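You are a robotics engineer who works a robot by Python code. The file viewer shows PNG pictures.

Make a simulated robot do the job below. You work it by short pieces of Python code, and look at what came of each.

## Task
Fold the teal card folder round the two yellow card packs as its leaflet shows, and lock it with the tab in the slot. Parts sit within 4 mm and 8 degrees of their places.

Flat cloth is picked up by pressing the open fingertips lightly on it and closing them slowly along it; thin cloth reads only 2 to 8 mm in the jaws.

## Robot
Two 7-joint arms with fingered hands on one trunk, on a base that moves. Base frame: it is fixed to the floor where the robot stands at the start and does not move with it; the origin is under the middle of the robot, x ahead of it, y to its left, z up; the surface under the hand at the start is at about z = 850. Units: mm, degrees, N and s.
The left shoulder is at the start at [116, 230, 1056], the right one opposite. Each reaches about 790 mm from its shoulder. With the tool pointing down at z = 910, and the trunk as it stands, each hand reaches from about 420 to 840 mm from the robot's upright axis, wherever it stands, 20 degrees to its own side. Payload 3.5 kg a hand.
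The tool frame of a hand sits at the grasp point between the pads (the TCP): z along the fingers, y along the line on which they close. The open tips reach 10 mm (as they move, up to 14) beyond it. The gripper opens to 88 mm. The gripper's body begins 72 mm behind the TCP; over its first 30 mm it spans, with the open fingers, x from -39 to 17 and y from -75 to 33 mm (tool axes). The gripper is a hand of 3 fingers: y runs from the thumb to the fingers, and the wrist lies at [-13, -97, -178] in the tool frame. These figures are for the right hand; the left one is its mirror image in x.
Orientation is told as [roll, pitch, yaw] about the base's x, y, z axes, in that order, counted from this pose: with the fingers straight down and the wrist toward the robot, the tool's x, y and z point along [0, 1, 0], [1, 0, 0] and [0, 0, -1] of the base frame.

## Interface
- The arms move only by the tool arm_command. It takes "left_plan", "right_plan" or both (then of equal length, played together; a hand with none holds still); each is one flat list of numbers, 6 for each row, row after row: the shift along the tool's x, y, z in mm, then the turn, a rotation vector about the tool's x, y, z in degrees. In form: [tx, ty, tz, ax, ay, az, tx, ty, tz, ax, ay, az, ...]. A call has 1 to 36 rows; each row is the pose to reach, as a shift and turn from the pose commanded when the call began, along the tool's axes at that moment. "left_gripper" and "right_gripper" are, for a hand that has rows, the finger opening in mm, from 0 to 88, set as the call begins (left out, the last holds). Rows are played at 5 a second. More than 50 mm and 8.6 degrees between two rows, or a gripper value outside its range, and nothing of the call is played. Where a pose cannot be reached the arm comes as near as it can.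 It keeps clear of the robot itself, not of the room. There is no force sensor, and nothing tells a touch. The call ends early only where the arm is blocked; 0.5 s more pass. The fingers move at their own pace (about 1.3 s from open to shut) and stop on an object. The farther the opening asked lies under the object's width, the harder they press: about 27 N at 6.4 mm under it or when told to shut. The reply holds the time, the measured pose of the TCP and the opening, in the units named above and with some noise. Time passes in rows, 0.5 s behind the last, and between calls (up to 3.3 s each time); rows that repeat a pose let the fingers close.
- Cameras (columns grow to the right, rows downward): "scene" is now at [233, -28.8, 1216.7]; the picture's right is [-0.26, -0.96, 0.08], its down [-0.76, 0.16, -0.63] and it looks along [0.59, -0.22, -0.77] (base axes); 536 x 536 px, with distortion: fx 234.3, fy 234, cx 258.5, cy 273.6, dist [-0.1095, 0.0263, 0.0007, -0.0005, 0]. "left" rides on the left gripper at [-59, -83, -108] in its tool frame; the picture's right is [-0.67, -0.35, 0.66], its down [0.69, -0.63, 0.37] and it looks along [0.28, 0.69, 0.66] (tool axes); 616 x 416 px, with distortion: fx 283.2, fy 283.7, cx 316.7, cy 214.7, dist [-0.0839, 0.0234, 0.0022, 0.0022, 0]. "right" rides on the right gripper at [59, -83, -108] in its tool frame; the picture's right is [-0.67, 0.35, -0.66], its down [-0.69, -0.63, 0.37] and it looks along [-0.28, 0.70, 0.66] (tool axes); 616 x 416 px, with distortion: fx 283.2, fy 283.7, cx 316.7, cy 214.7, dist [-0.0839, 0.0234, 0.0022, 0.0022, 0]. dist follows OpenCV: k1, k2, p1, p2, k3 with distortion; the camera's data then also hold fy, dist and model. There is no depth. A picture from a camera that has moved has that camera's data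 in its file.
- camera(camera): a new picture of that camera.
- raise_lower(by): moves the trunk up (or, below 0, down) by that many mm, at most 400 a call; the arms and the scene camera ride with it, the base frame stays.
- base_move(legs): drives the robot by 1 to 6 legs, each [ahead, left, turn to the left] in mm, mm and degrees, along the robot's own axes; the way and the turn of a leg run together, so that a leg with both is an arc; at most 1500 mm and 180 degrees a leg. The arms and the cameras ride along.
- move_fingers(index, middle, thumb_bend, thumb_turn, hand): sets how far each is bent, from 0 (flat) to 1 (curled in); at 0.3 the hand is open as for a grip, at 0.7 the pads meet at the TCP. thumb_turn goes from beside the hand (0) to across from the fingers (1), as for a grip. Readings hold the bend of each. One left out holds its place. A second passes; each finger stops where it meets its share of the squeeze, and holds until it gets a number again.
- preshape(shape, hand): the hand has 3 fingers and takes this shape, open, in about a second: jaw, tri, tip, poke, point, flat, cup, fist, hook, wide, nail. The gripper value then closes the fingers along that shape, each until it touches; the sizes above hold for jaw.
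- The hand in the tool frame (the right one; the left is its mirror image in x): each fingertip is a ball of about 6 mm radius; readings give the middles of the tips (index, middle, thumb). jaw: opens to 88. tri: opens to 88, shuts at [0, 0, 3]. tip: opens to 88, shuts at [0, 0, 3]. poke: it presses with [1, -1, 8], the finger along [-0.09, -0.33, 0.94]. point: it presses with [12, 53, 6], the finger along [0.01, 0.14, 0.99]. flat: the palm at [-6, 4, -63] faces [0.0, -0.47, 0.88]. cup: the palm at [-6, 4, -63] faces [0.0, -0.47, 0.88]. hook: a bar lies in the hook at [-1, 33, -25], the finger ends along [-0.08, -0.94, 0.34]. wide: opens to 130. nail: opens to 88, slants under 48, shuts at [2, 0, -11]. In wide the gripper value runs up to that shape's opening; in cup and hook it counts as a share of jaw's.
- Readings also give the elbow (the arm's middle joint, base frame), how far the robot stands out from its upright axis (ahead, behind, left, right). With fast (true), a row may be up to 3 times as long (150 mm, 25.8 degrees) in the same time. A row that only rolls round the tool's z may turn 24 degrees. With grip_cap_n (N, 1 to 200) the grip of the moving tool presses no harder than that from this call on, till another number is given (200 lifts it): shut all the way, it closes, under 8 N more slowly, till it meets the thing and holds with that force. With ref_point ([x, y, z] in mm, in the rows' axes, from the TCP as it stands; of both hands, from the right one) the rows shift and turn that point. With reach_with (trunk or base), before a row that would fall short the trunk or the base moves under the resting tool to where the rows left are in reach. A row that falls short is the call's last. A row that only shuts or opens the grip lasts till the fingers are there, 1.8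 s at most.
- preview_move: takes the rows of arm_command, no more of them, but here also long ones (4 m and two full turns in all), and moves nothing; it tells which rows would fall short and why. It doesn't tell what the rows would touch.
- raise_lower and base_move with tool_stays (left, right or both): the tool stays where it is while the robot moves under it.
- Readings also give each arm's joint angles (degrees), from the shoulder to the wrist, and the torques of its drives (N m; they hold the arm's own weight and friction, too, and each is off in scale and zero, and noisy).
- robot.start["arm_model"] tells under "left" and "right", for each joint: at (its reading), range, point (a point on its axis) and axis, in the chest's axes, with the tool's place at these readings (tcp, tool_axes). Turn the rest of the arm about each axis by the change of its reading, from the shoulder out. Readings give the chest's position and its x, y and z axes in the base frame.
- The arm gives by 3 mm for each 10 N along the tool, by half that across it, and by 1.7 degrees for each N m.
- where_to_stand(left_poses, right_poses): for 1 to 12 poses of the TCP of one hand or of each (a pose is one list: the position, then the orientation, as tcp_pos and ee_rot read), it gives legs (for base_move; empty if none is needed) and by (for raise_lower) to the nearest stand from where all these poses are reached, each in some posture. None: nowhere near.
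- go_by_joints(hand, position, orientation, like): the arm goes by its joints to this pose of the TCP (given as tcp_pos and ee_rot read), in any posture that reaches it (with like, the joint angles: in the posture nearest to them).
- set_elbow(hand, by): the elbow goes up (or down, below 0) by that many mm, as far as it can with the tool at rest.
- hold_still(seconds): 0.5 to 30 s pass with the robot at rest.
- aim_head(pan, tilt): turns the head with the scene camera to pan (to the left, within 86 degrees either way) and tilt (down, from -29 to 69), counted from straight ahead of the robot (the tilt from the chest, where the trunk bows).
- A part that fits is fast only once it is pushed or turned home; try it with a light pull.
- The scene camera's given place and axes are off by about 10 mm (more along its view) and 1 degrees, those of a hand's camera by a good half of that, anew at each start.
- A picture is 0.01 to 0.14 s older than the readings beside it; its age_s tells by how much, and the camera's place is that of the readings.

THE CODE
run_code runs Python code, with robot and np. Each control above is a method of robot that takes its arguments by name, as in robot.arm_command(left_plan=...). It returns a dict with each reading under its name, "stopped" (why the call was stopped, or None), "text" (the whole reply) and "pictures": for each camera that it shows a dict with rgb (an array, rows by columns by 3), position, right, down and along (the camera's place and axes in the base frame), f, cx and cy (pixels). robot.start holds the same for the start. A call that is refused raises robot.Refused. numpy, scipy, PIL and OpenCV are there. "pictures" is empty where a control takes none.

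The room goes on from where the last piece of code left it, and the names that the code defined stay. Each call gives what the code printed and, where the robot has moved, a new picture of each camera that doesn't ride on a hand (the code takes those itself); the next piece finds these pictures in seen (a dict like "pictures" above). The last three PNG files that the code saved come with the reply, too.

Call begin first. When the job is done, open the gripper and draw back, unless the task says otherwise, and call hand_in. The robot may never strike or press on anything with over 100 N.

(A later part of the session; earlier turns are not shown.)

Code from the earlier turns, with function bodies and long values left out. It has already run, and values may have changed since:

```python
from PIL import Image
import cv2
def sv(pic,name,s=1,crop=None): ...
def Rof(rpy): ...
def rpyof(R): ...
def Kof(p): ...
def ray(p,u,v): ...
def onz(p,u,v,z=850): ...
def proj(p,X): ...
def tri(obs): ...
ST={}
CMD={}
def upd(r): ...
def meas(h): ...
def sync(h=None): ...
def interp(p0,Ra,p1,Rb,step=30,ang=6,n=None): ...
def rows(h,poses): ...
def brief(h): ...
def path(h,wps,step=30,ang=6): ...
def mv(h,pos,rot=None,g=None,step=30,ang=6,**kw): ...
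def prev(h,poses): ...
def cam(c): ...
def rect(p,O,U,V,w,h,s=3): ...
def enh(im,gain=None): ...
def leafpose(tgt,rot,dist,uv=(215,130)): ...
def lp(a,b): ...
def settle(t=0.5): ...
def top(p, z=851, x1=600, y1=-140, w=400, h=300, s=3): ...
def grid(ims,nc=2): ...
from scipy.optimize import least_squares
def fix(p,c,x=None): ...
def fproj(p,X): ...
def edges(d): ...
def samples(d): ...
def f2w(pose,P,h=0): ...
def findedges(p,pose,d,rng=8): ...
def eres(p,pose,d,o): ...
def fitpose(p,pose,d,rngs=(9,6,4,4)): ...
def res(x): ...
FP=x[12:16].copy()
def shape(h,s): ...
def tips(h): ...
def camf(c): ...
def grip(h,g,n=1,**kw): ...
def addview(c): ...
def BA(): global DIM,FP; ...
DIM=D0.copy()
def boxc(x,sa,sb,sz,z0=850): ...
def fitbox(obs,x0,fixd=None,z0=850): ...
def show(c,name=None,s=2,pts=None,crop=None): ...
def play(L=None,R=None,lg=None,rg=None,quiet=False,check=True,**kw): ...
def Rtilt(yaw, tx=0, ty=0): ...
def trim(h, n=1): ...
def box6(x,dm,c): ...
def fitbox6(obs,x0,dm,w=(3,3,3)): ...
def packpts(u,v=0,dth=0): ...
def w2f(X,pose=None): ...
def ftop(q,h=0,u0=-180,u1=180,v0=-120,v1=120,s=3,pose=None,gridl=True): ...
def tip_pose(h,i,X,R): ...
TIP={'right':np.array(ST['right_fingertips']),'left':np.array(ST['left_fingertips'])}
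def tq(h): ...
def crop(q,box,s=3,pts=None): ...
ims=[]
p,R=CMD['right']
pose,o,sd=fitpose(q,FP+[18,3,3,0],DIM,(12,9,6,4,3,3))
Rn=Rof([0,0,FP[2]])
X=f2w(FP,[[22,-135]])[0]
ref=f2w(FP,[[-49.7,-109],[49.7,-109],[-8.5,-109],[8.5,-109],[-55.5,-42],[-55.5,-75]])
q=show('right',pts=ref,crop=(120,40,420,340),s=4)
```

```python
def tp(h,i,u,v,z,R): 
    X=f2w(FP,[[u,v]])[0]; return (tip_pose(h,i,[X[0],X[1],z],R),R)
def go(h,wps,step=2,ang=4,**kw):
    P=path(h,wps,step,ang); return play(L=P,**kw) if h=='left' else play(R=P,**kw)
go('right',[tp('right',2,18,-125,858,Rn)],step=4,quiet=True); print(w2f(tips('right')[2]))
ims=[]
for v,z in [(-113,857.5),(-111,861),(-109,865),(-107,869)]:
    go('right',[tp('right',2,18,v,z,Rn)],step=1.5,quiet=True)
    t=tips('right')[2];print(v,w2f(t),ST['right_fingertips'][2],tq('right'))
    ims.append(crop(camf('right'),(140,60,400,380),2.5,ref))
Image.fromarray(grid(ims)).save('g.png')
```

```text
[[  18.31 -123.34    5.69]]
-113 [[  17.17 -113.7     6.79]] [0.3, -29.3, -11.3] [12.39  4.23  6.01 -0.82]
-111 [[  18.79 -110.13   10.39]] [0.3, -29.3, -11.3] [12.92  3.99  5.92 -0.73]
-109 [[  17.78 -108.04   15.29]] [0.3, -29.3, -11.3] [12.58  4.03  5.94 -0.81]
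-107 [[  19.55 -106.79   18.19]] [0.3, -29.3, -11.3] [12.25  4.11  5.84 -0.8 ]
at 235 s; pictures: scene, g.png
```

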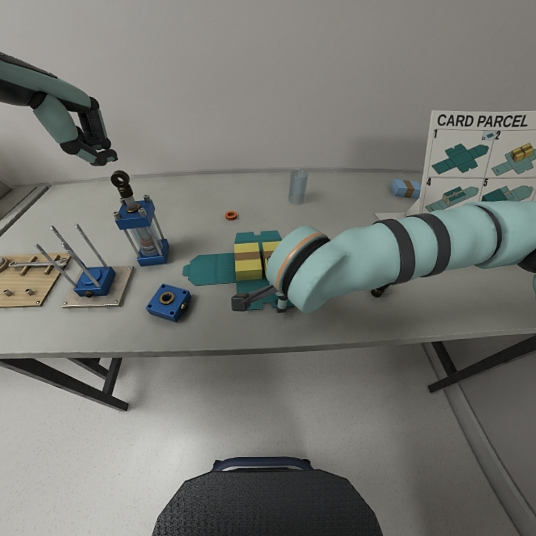

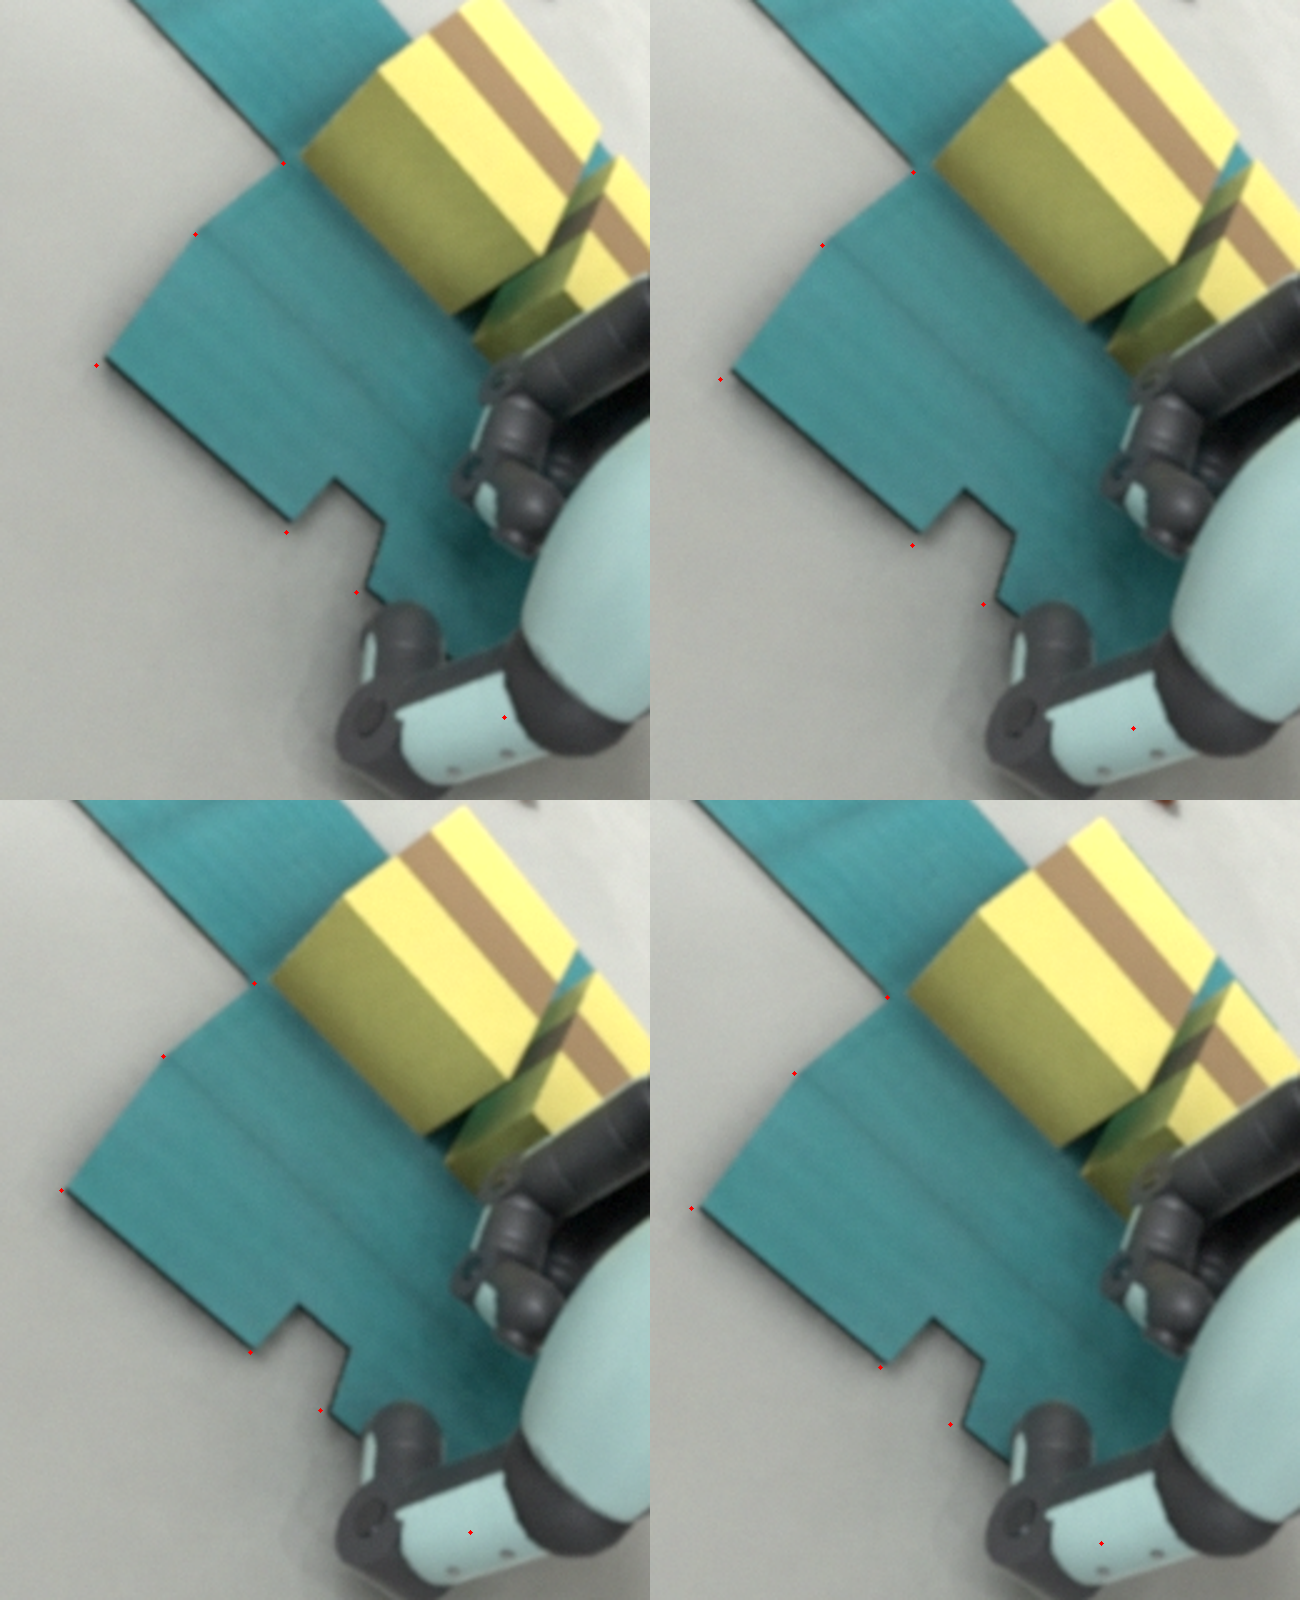

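```python
go('right',[tp('right',2,22,-130,872,Rn)],step=6,quiet=True)
shape('left','poke'); grip('left',0,3); TIP['left']=np.array(ST['left_fingertips'])
Rh=Rof([0,0,-70])
go('left',[([470,-270,1060],Rof([0,0,-50])),tp('left',0,20,68,940,Rh),tp('left',0,20,68,872,Rh)],step=20,ang=6); settle(); trim('left')
print(ST['left_elbow'],ST['left_fingertips']); TIP['left']=np.array(ST['left_fingertips'])
def press(h,i,u,v,R,z0,z1,depth=2.5,dz=1.5):
    for z in np.arange(z0,z1,-dz):
        go(h,[tp(h,i,u,v,z,R)],step=3,quiet=True,check=False)
        t=tips(h)[i];print(round(z,1),w2f(t)[0],ST[h+'_fingertips'][i],tq(h))
        if t[2]-z>depth: break
    return z
zh=press('left',0,20,68,Rh,861,850,depth=3)
q=show('left',pts=tips('left'))
```

```text
left poke [[-1.2, 4.9, 4.8], [7.9, -2.5, -37.4], [-10.5, 1.5, -32.4]] [0.67, 0.91, 1.0, 0.93] 0.0
left gap 0.0 [[-2.0, 0.8, 2.5], [8.0, -2.3, -38.7], [-5.4, -2.1, -34.6]] [0.71, 0.93, 1.0, 1.0]
left: pos [ 544.4 -332.2  873.5] rot [  0.1   0.  -70. ] err [ 2.33 -0.47 -1.  ] ang 0.1 gap 0.0
trim left: pos [ 541.7 -331.6  876.2] rot [  0.1   0.  -70. ] err [-0.37  0.13  1.7 ] ang 0.1 gap 0.0
[319.2, -25.8, 1043.9] [[-2.0, 0.8, 2.5], [8.0, -2.3, -38.7], [-5.4, -2.1, -34.6]]
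861.0 [20.11 67.32 11.48] [-2.0, 0.8, 2.5] [11.39  4.72  6.27  0.83]
859.5 [20.47 66.89 10.48] [-2.0, 0.8, 2.5] [10.91  5.32  6.11  1.16]
858.0 [19.41 66.28  8.38] [-2.0, 0.8, 2.5] [11.09  5.07  6.31  1.26]
856.5 [20.31 67.63  8.18] [-1.9, 0.6, 2.9] [10.8   4.23  6.02  0.74]
855.0 [20.53 67.81  7.98] [-1.9, 0.6, 2.9] [9.55 5.32 5.   0.33]
at 248 s; pictures: scene, l.png
```

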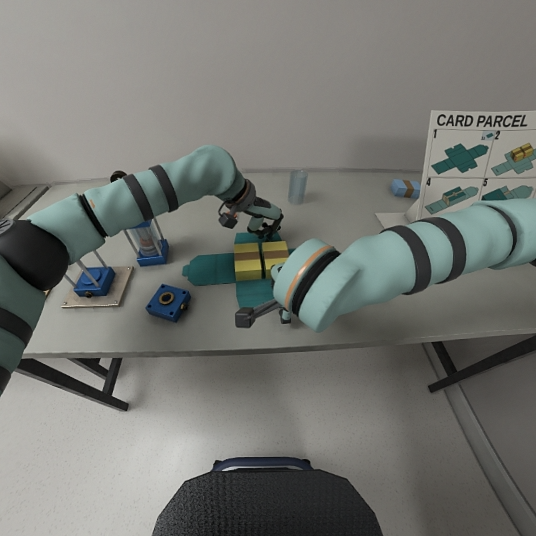

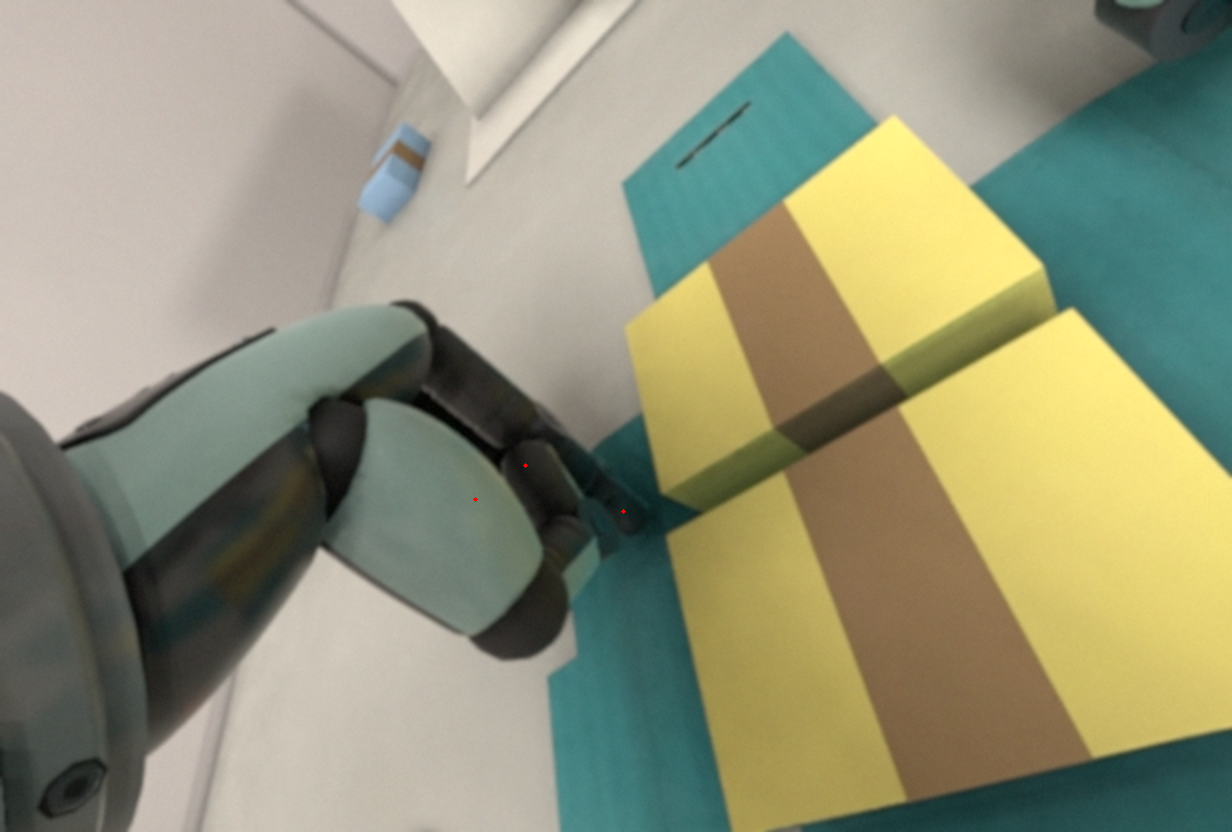

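```python
go('left',[tp('left',0,20,68,853.3,Rh)],quiet=True); print(tq('left'))
go('right',[tp('right',2,20,-122,860,Rn)],step=4,quiet=True)
go('right',[tp('right',2,20,-120,855.5,Rn)],step=2,quiet=True); print(w2f(tips('right')[2]))
ims=[]
for v,z in [(-112,855.5),(-108,855.5),(-107.5,859),(-107,862),(-106.5,865),(-106,868)]:
    go('right',[tp('right',2,20,v,z,Rn)],step=1.5,quiet=True)
    t=tips('right')[2];print(v,w2f(t),ST['right_fingertips'][2],tq('right'),w2f(tips('left')[0]))
    ims.append(crop(camf('right'),(140,100,380,360),2.2,ref))
Image.fromarray(grid(ims,3)).save('g.png')
```

```text
[8.79 4.67 3.66 1.07]
[[  19.31 -120.62    6.49]]
-112 [[  18.71 -112.69    6.29]] [0.3, -29.3, -11.3] [10.32  3.95  4.21 -1.19] [[20.35 64.78  6.88]]
-108 [[  19.12 -110.06    6.04]] [-0.1, -30.7, -11.0] [11.19  3.63  3.85 -1.89] [[19.97 66.26  7.18]]
-107.5 [[  17.4  -109.67    8.59]] [1.6, -30.7, -11.5] [12.83  4.95  6.19 -1.62] [[19.3  66.93  5.98]]
-107 [[  17.99 -109.63   12.18]] [1.6, -30.7, -11.5] [12.88  4.99  6.26 -2.05] [[18.16 66.08  7.98]]
-106.5 [[  17.93 -109.22   13.28]] [1.6, -30.7, -11.5] [13.09  4.62  6.   -1.42] [[18.07 66.19  7.98]]
-106 [[  18.19 -109.67   16.33]] [1.6, -30.7, -11.5] [13.26  4.68  6.26 -1.65] [[19.12 65.55  6.98]]
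at 258 s; pictures: scene, g.png
```

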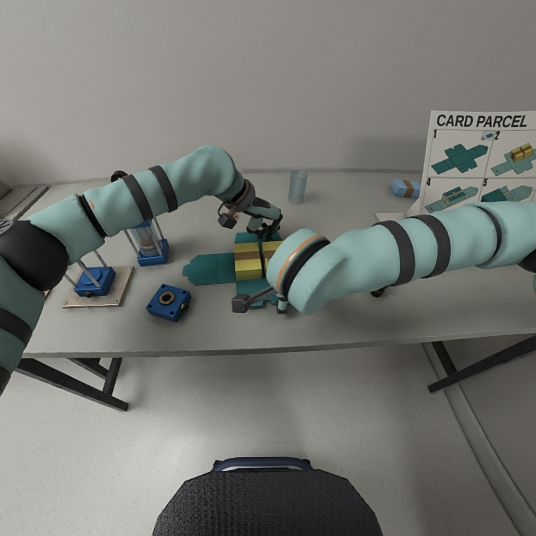

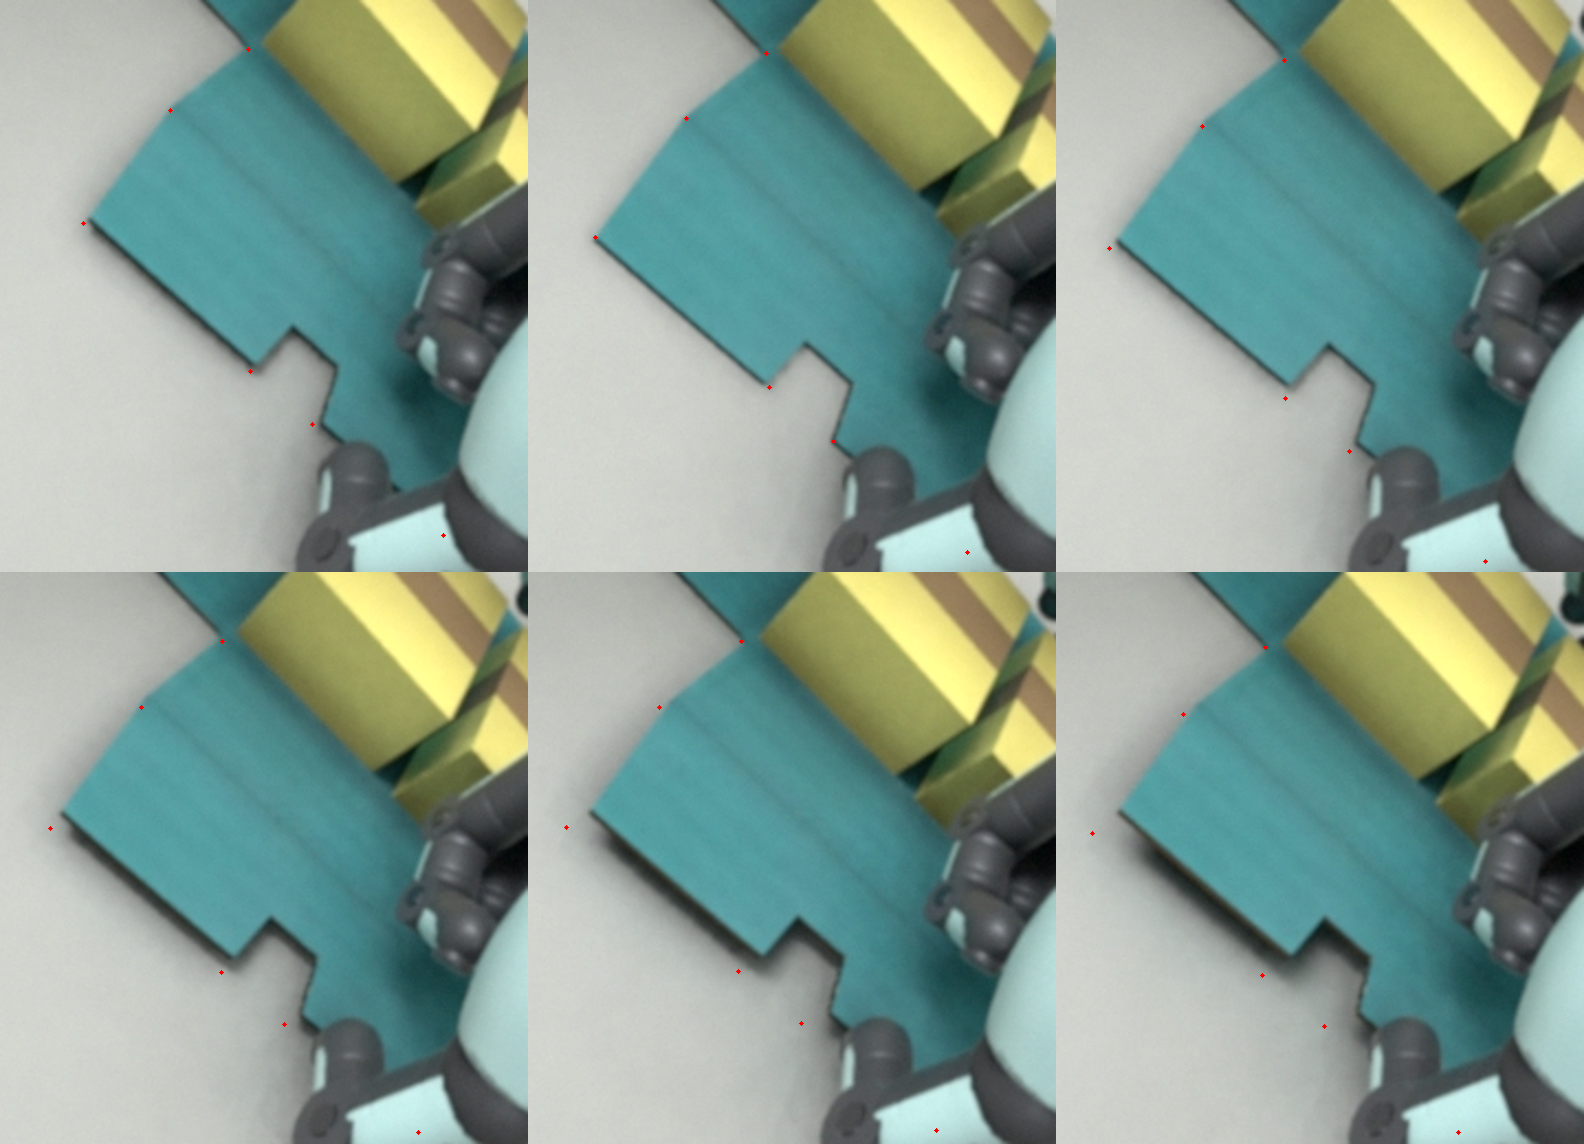

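```python
def Rp_(pitch,yaw=0): return Rof([0,pitch,FP[2]+yaw])
ims=[]
for v,z,pt in [(-104,875,-1),(-101,882,-4),(-97,889,-7),(-92,895,-10)]:
    go('right',[tp('right',2,20,v,z,Rp_(pt))],step=2,quiet=True)
    t=tips('right')[2];print(v,w2f(t),ST['right_fingertips'][2],tq('right'),w2f(tips('left')[0]))
    ims.append(crop(camf('right'),(100,80,420,380),2.2,ref))
Image.fromarray(grid(ims,2)).save('g.png')
q=show('left')
```

```text
-104 [[  18.4  -105.16   25.29]] [1.6, -30.7, -11.5] [12.49  4.85  6.13 -1.26] [[20.83 69.15  7.58]]
-101 [[  17.39 -103.35   29.77]] [1.6, -30.7, -11.5] [13.28  3.7   5.64 -1.47] [[21.14 69.22  7.58]]
-97 [[ 18.75 -99.5   39.02]] [1.6, -30.7, -11.5] [12.29  4.59  5.46 -2.06] [[21.23 67.91  6.69]]
-92 [[ 18.51 -95.42  45.24]] [1.6, -30.7, -11.5] [11.7   4.87  5.3  -2.22] [[21.21 67.71  6.69]]
at 263 s; pictures: scene, g.png, l.png
```

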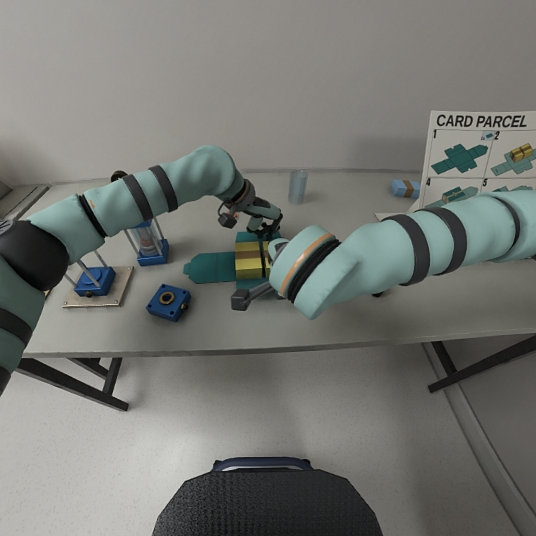

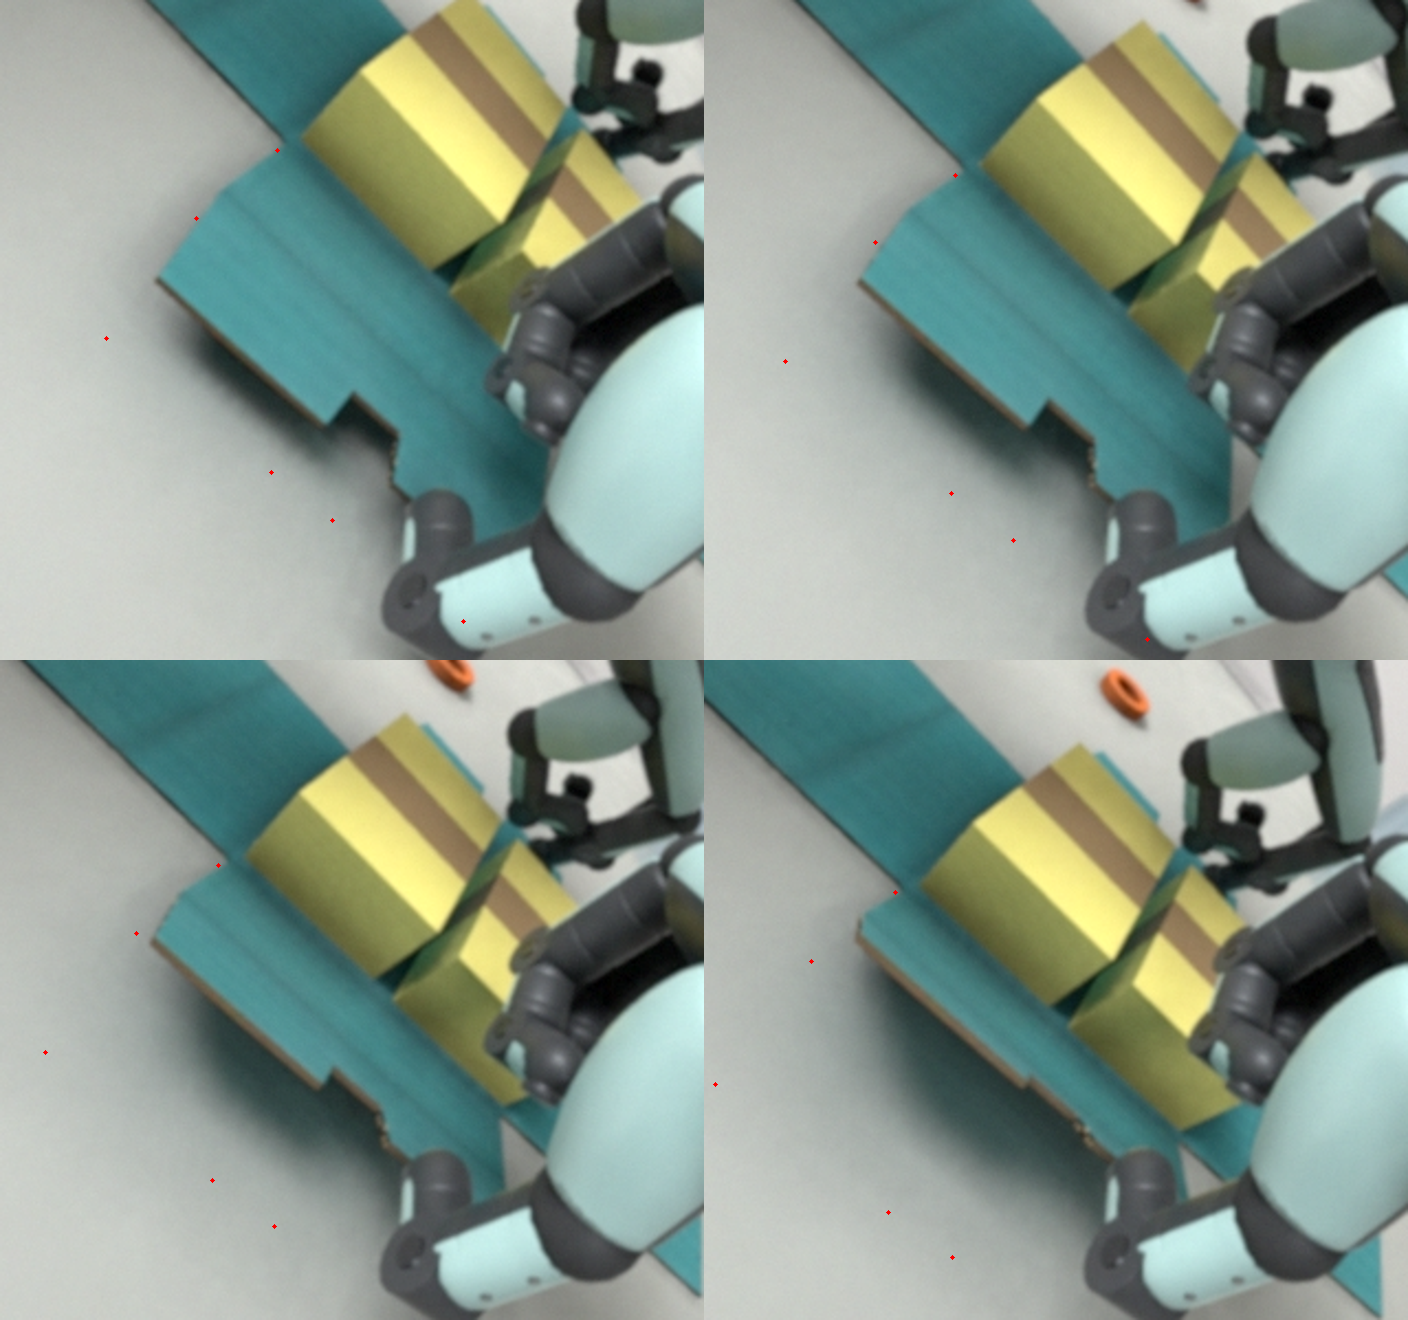

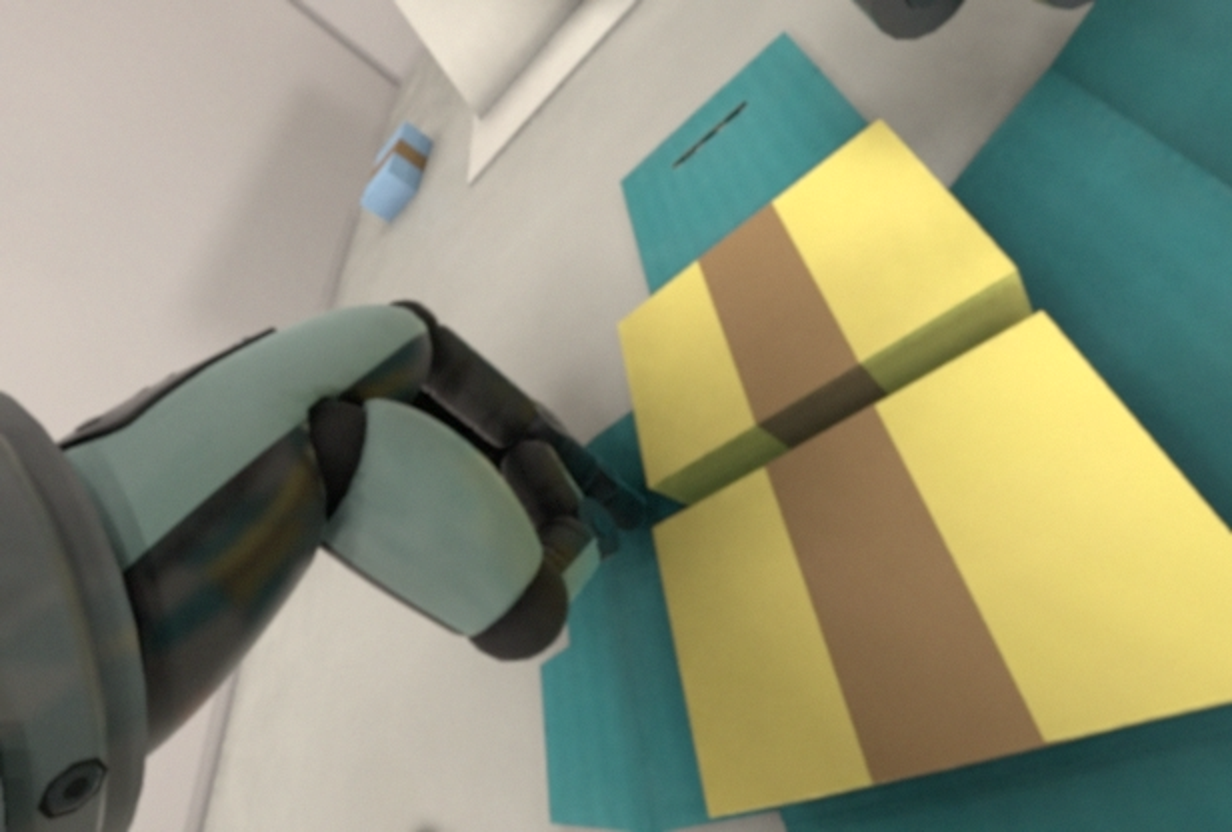

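```python
go('right',[tp('right',2,20,-104,897,Rp_(-10)),tp('right',2,20,-125,897,Rp_(-10))],step=3); settle(1)
print(ST['right_fingertips'])
qa_=show('right',name='r0.png')
settle(4)
qb_=show('right',name='r1.png')
```

```text
right: pos [ 378.1 -347.3  891.1] rot [ 0.  -9.9  5.2] err [-0.16  1.19 -0.64] ang 0.1 gap 16.3
[[4.5, -12.2, -37.8], [-8.1, -2.9, -39.9], [1.9, -28.8, -10.3]]
at 271 s; pictures: scene, r0.png, r1.png
```

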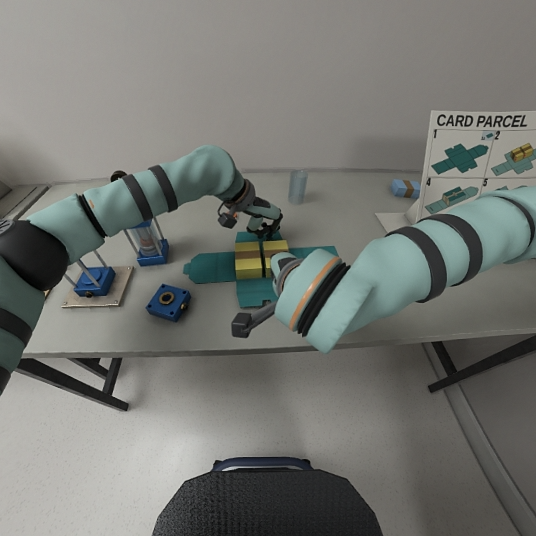

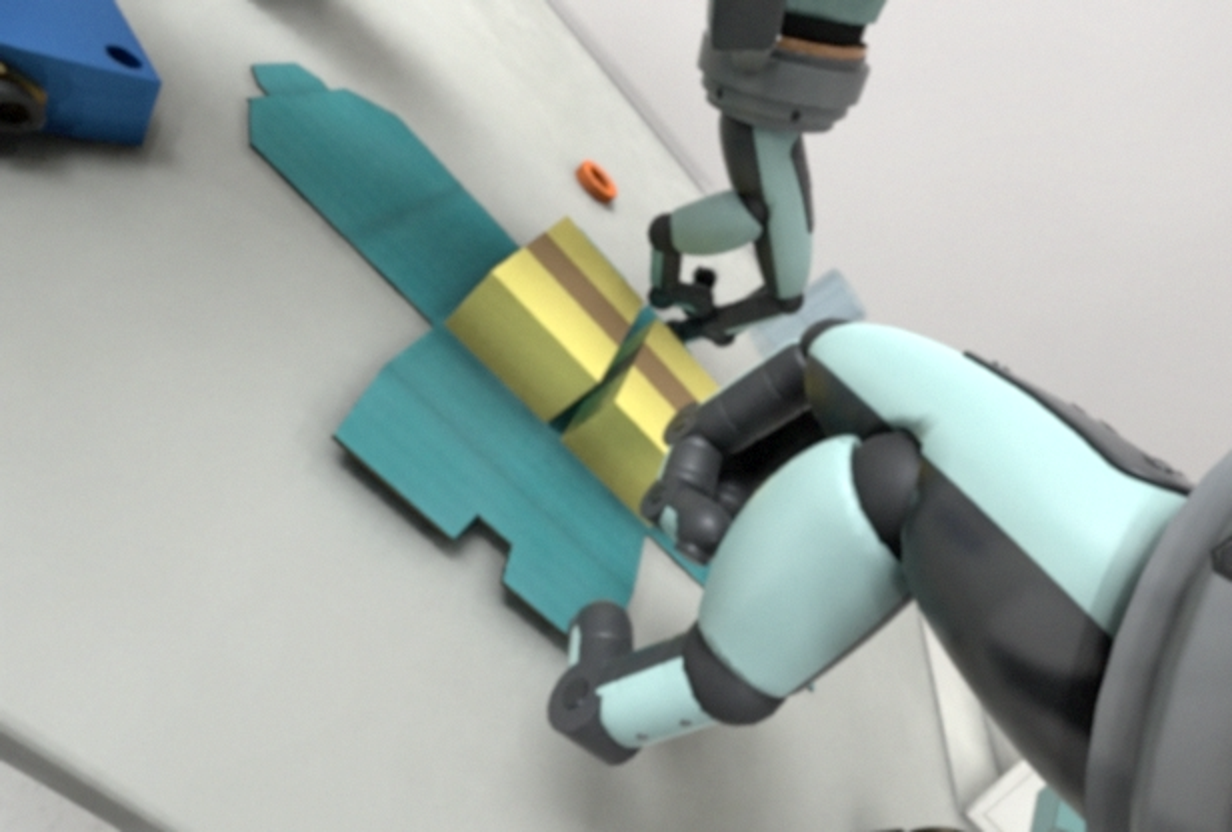

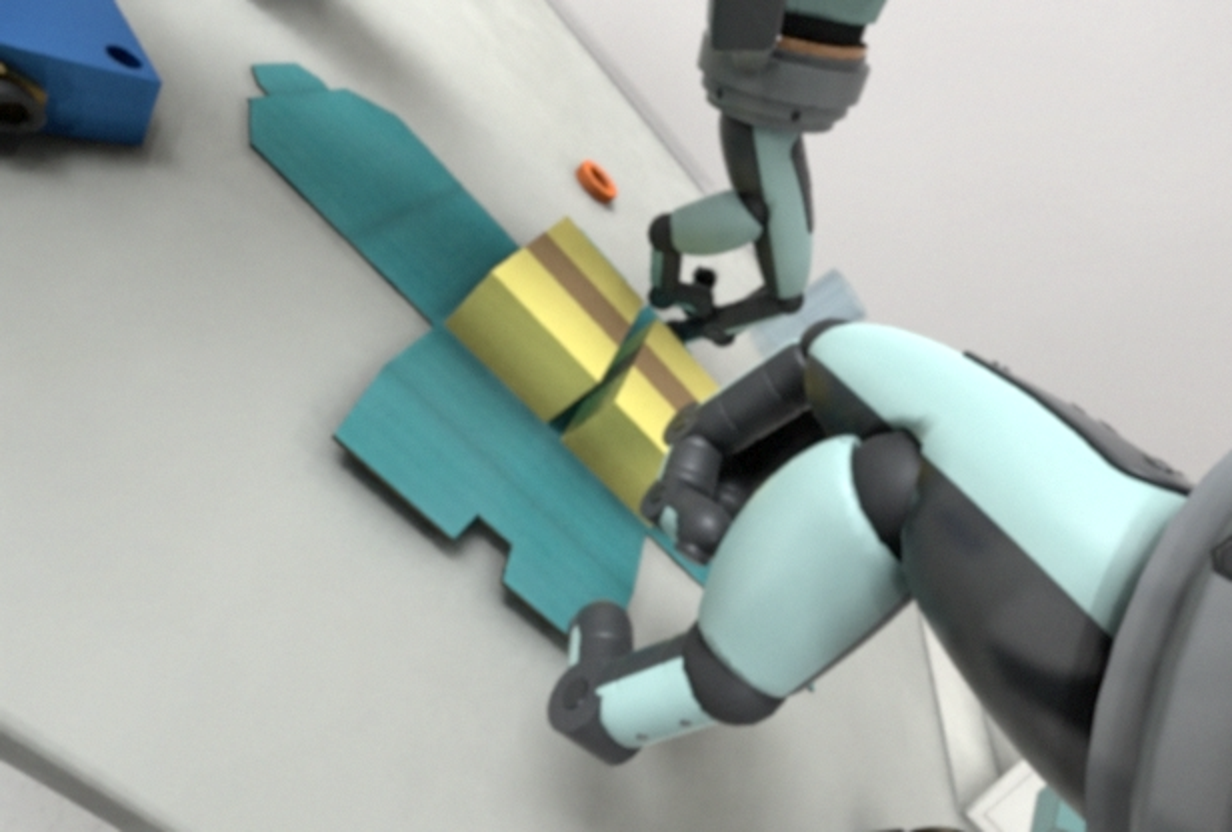

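```python
TH=1.8  # card thickness (estimate); folder frame z=0 is the flat top face
ARM={'n':dict(d=(0,-1),o=41.75,L=[33.05,34.2]),'f':dict(d=(0,1),o=41.75,L=[33.05,34.2]),
     's':dict(d=(1,0),o=57.2,L=[35.0,79.6]),'t':dict(d=(-1,0),o=58.1,L=[38.0,57.6,13.0])}
def armpt(k,ang,panel,s,w,n=0):
    # point on panel (index), s along it from its hinge, w across (folder axis), n toward the inner face from the mid plane
    A=ARM[k];r=A['o'];z=-TH/2;a=0
    for i in range(panel+1):
        a+=np.radians(ang[i]);l=s if i==panel else A['L'][i]
        r+=l*np.cos(a);z+=l*np.sin(a)
    r-=n*np.sin(a);z+=n*np.cos(a)
    return np.array([w,r*A['d'][1],z]) if A['d'][0]==0 else np.array([r*A['d'][0],w,z])
def outline(k,ang,n=TH/2):
    f=lambda p,s,w:armpt(k,ang,p,s,w,n)
    if k in 'nf':
        return [[f(0,0,-55.4),f(0,33.05,-55.4),f(1,34.2,-49.7),f(1,34.2,-8.7),f(1,21.2,-7),f(1,21.2,7),f(1,34.2,8.7),f(1,34.2,49.7),f(0,33.05,55.4),f(0,0,55.4)],[f(0,33.05,-55.4),f(0,33.05,55.4)]]
    if k=='s':
        return [[f(0,0,-41.9),f(0,35,-41.9),f(1,79.6,-41.9),f(1,79.6,41.9),f(0,35,41.9),f(0,0,41.9)],[f(0,35,-41.9),f(0,35,41.9)],[f(1,55.6,-16.7),f(1,59.4,-16.7),f(1,59.4,16.7),f(1,55.6,16.7),f(1,55.6,-16.7)]]
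    return [[f(0,0,-41.9),f(0,38,-41.9),f(1,40.6,-41.9),f(1,57.4,-25.3),f(1,57.6,-15.5),f(2,6,-15.5),f(2,13,-11),f(2,13,11),f(2,6,15.5),f(1,57.6,15.5),f(1,57.4,25.3),f(1,40.6,41.9),f(0,38,41.9),f(0,0,41.9)],[f(0,38,-41.9),f(0,38,41.9)],[f(1,57.6,-15.5),f(1,57.6,15.5)]]
ANG={'n':[0,0],'f':[0,0],'s':[0,0],'t':[0,0,0]}
def overlay(q,s=2,box=None,keys='nfst',pose=None,n=TH/2,packs=False,pts=None):
    pose=FP if pose is None else pose
    box=box or (0,0,q['rgb'].shape[1],q['rgb'].shape[0])
    im=crop(q,box,s,pts)
    def line(P,col):
        P=np.array(P);Q=np.concatenate([np.linspace(a,b,6) for a,b in zip(P[:-1],P[1:])])
        W=f2w(pose,Q)
        if ((W-q['position'])@q['along']).min()<5: return
        uv=(fproj(q,W)+.5-np.array(box[:2]))*s
        cv2.polylines(im,[(uv*4).astype(np.int32)],False,col,1,cv2.LINE_AA,2)
    for k in keys:
        for l in outline(k,ANG[k],n): line(l,(255,60,0))
    return im
def fitang(obs,keys,fitpose_=False,prior=0.02):
    # obs: (pic, scale, [(k,panel,s,w,n,(u,v))...])
    x0=np.concatenate([ANG[k] for k in keys]+([FP[:3]] if fitpose_ else [])).astype(float)
    def unpack(x):
        A=dict(ANG);i=0
        for k in keys: A[k]=x[i:i+len(ANG[k])];i+=len(ANG[k])
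        return A,(np.r_[x[i:i+3],FP[3]] if fitpose_ else FP)
    def res(x):
        A,ps_=unpack(x);o=[(x-x0)*prior]
        for q,s,L in obs:
            for k,p,ss,w,n,uv in L: o.append(fproj(q,f2w(ps_,armpt(k,A[k],p,ss,w,n)))[0]-((np.array(uv)+.5)/s-.5))
        return np.concatenate(o)
    r=least_squares(res,x0);A,ps_=unpack(r.x)
    print({k:np.round(A[k],1) for k in keys},ps_,'rms',round(float(np.std(r.fun[len(x0):])),2))
    return A,ps_
h=TH/2
A,ps_=fitang([(qb_,2,[('n',1,34.2,-49.7,h,(334,436)),('n',1,34.2,-8.7,h,(457,539)),('n',1,34.2,8.7,h,(503,580)),('n',0,33.05,-55.4,h,(386,364)),('n',0,0,-55.4,h,(435,325)),('n',0,0,55.4,h,(645,537)),('t',1,40.6,-41.9,h,(250,143)),('t',1,57.4,-25.3,h,(249,99))])],'n',True)
```

```text
{'n': array([ 7.4, -0.6])} [ 474.85 -321.4     4.52  850.91] rms 0.86
at 271 s; pictures: none, as the robot has not moved
```

```python
ANG['n']=list(A['n'])
go('left',[tp('left',0,20,68,872,Rh)],step=4,quiet=True)
settle(); q=camf('right')
pose,o,sd=fitpose(q,ps_,DIM,(4,3,3));print(pose,len(o),sd)
FP[:3]=ps_[:3]
go('left',[tp('left',0,24,97,872,Rh)],step=8,quiet=True)
go('left',[tp('left',0,24,97,854,Rh)],step=3,quiet=True); print(w2f(tips('left')[0]),tq('left'))
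TIP['right']=np.array(ST['right_fingertips']); TIP['right'][2]=[0.8,-29,-11]
Rn=Rp_(0)
go('right',[tp('right',2,20,-128,880,Rn),tp('right',2,20,-124,857,Rn)],step=4,quiet=True); print(w2f(tips('right')[2]),tq('right'))
ims=[]
for v,z in [(-116,857),(-111,857.5),(-106,859),(-101,862)]:
    go('right',[tp('right',2,20,v,z,Rn)],step=2,quiet=True)
    t=tips('right')[2];print(v,w2f(t),ST['right_fingertips'][2],tq('right'),w2f(tips('left')[0]))
    ims.append(overlay(camf('right'),2.2,(100,80,420,380)))
Image.fromarray(grid(ims,2)).save('g.png')
```

```text
[ 476.1  -319.85    5.2   850.91] 25 0.3857883448207048
[[22.41 96.    7.59]] [9.24 4.4  3.2  0.94]
[[  20.97 -122.89    5.64]] [12.38  3.42  5.71 -0.53]
-116 [[  19.73 -114.46    6.14]] [-0.2, -29.0, -11.3] [12.01  3.81  5.45 -0.34] [[23.81 96.41  6.39]]
-111 [[  20.27 -111.5     6.84]] [-0.2, -29.0, -11.3] [12.42  4.36  5.64 -1.36] [[23.71 96.42  6.49]]
-106 [[  17.94 -108.6     6.74]] [1.1, -30.8, -11.1] [13.28  4.82  6.14 -1.99] [[25.45 99.17  7.79]]
-101 [[  16.65 -104.03   11.44]] [1.7, -31.3, -11.1] [13.3   4.87  6.13 -2.1 ] [[24.28 96.6   6.08]]
at 283 s; pictures: scene, g.png
```

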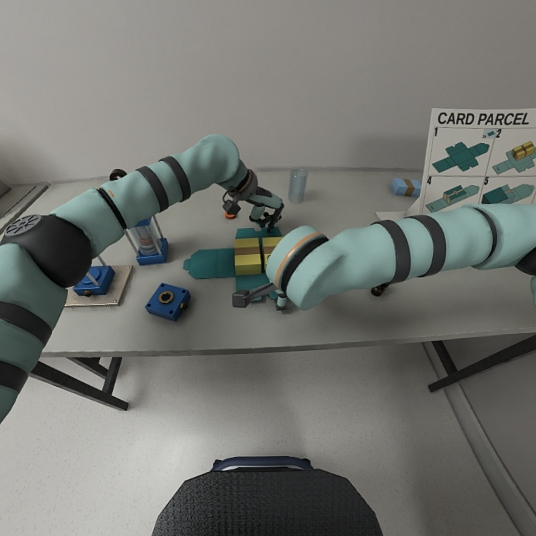

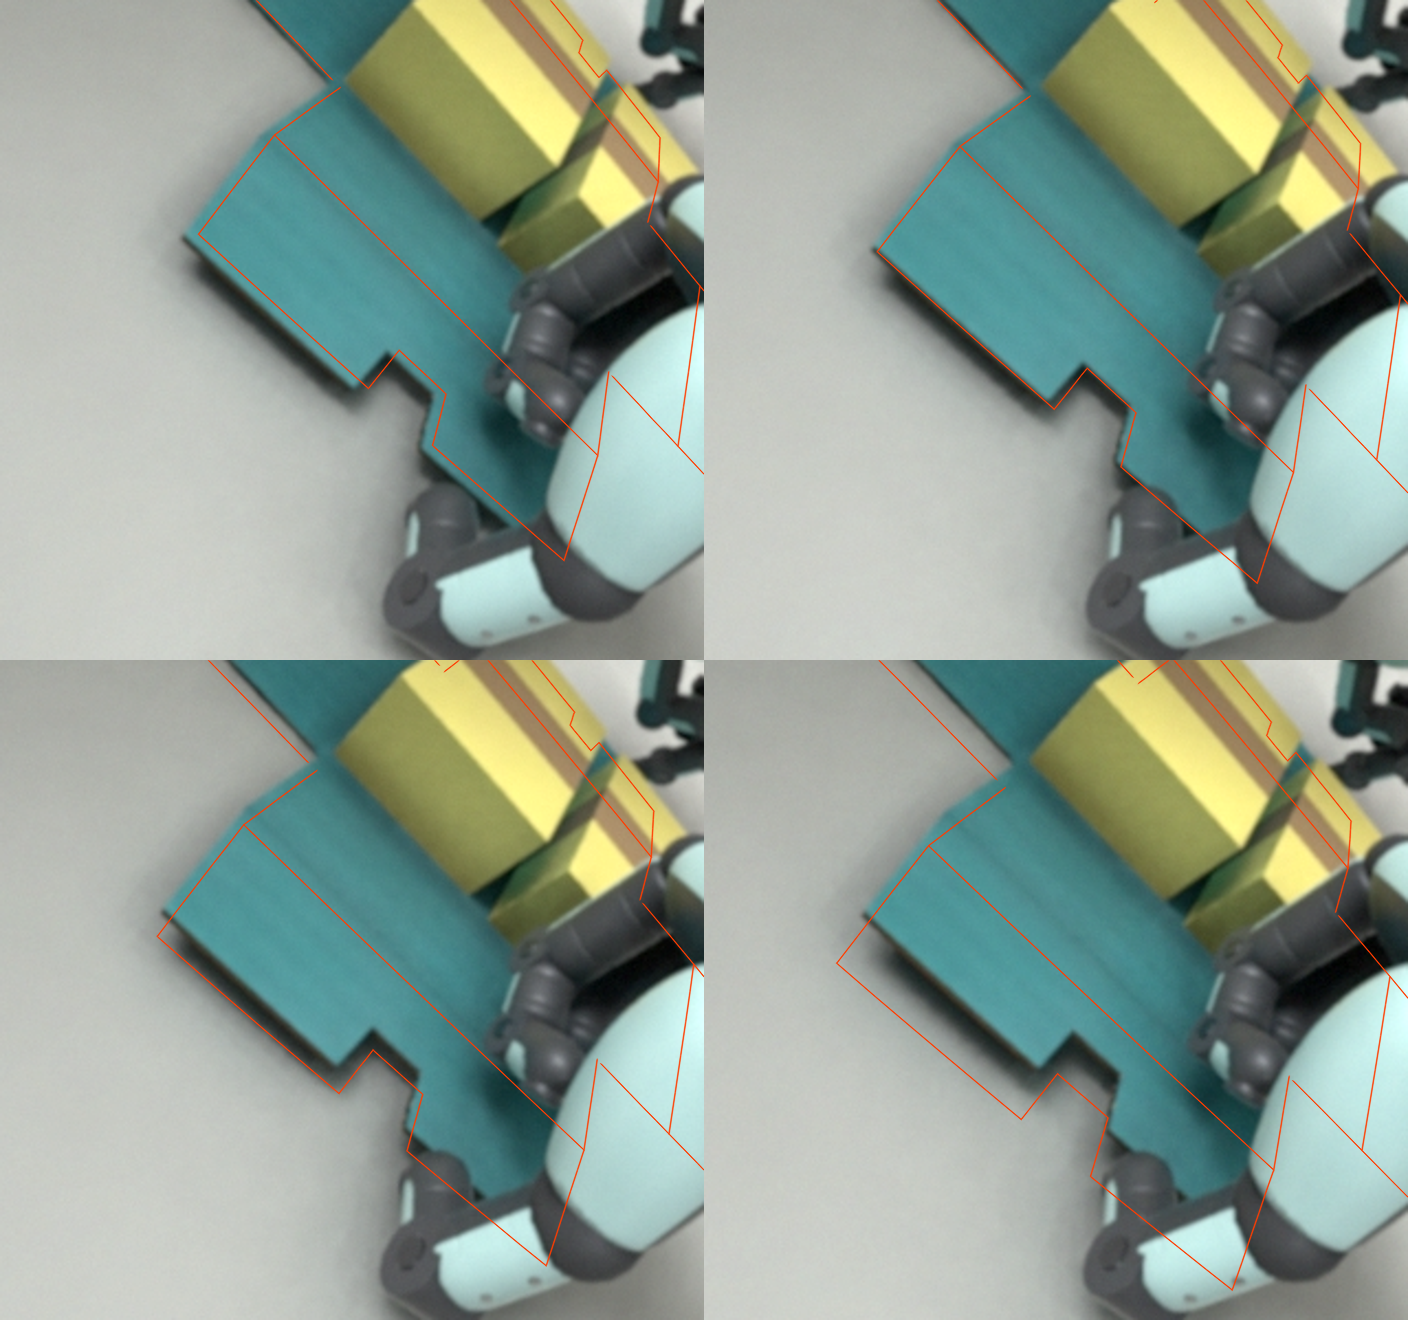

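```python
def esel(q,pose,keep,rngs=(9,6,4,3,3)):
    # fit pose from outline samples chosen by keep(P)
    P,Nn=samples(DIM);ok=keep(P);pose=np.array(pose,float)
    for rg in rngs:
        o=findedges(q,pose,DIM,rg)
        o=o[ok[o[:,0].astype(int)]]
        p0=pose[:3].copy()
        s=least_squares(lambda x:np.r_[eres(q,[*x,pose[3]],DIM,o),(x-p0)*0.02],pose[:3],loss='soft_l1',f_scale=.5);pose[:3]=s.x
    print('pose',pose,len(o),round(float(np.std(s.fun)),2));return pose
q=camf('right')
pose=esel(q,FP+[8,0,0,0],lambda P:P[:,1]>-43)
FP[:3]=pose[:3]; print(w2f(tips('right')[2]))
Image.fromarray(overlay(q)).save('r.png')
```

```text
pose [ 484.96 -323.04    3.56  850.91] 8 0.08
[[  16.12 -113.73   11.44]]
at 283 s; pictures: r.png
```

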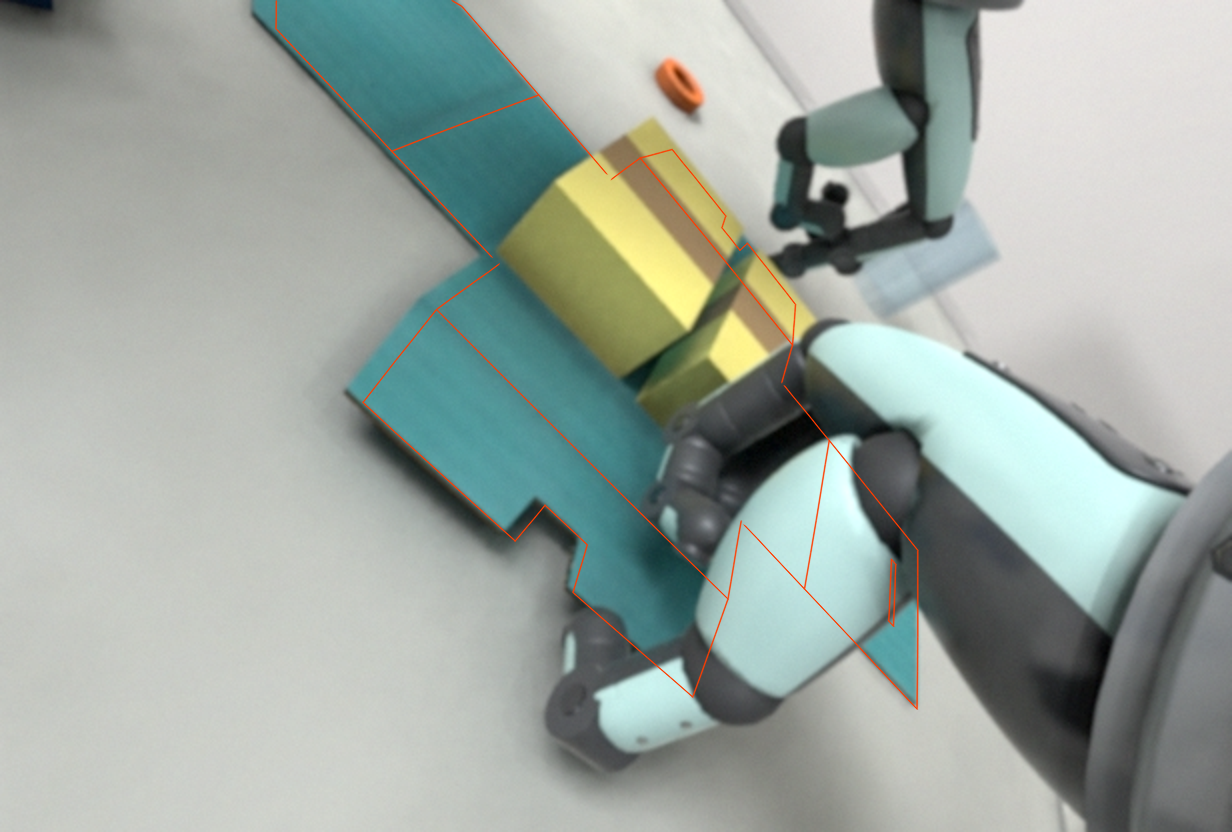

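```python
A,ps_=fitang([(q,2,[('n',1,34.2,-49.7,h,(347,390)),('n',1,34.2,-8.7,h,(509,528)),('n',0,33.05,-55.4,h,(420,298)),('n',0,0,-55.4,h,(489,256)),('s',1,79.6,-41.9,h,(917,707)),('t',1,40.6,-41.9,h,(253,12))])],'n',True)
FP[:3]=ps_[:3];ANG['n']=list(A['n']);print(w2f(tips('right')[2]))
def arcp(th,r,off=0):  # thumb centre about near base hinge
    t=np.radians(th);return (-41.75-r*np.cos(t)-off*np.sin(t),850+r*np.sin(t)-off*np.cos(t))
ims=[]
for th,r in [(18,69.5),(27,69),(36,68.5),(45,67)]:
    v,z=arcp(th,r)
    go('right',[tp('right',2,20,v,z,Rn)],step=2.5,quiet=True)
    t=tips('right')[2];print(v,z,w2f(t),ST['right_fingertips'][2],tq('right'),w2f(tips('left')[0]))
    ANG['n']=[th,0]
    ims.append(overlay(camf('right'),2.2,(100,80,420,380)))
Image.fromarray(grid(ims,2)).save('g.png')
```

```text
{'n': array([9.3, 1. ])} [ 482.88 -319.09    3.93  850.91] rms 1.44
[[  19.46 -112.03   11.44]]
-107.84842788251316 871.4766811090589 [[  20.59 -108.36   20.38]] [-0.3, -29.8, -11.5] [13.46  3.88  5.96 -1.57] [[26.3  88.39  8.88]]
-103.22945016899739 881.3253444820288 [[  20.13 -103.83   29.08]] [-0.3, -29.8, -11.5] [12.68  4.46  5.82 -1.99] [[20.78 87.21  8.48]]
-97.1676641146839 890.2632897820345 [[ 20.8  -96.22  38.54]] [0.3, -28.7, -10.7] [12.37  3.91  5.91 -0.88] [[18.   85.44  9.3 ]]
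-89.1261543394987 897.3761543394987 [[ 20.87 -88.19  44.99]] [0.3, -28.7, -10.7] [13.35  4.18  5.98 -0.74] [[18.74 85.64  7.8 ]]
at 289 s; pictures: scene, g.png
```

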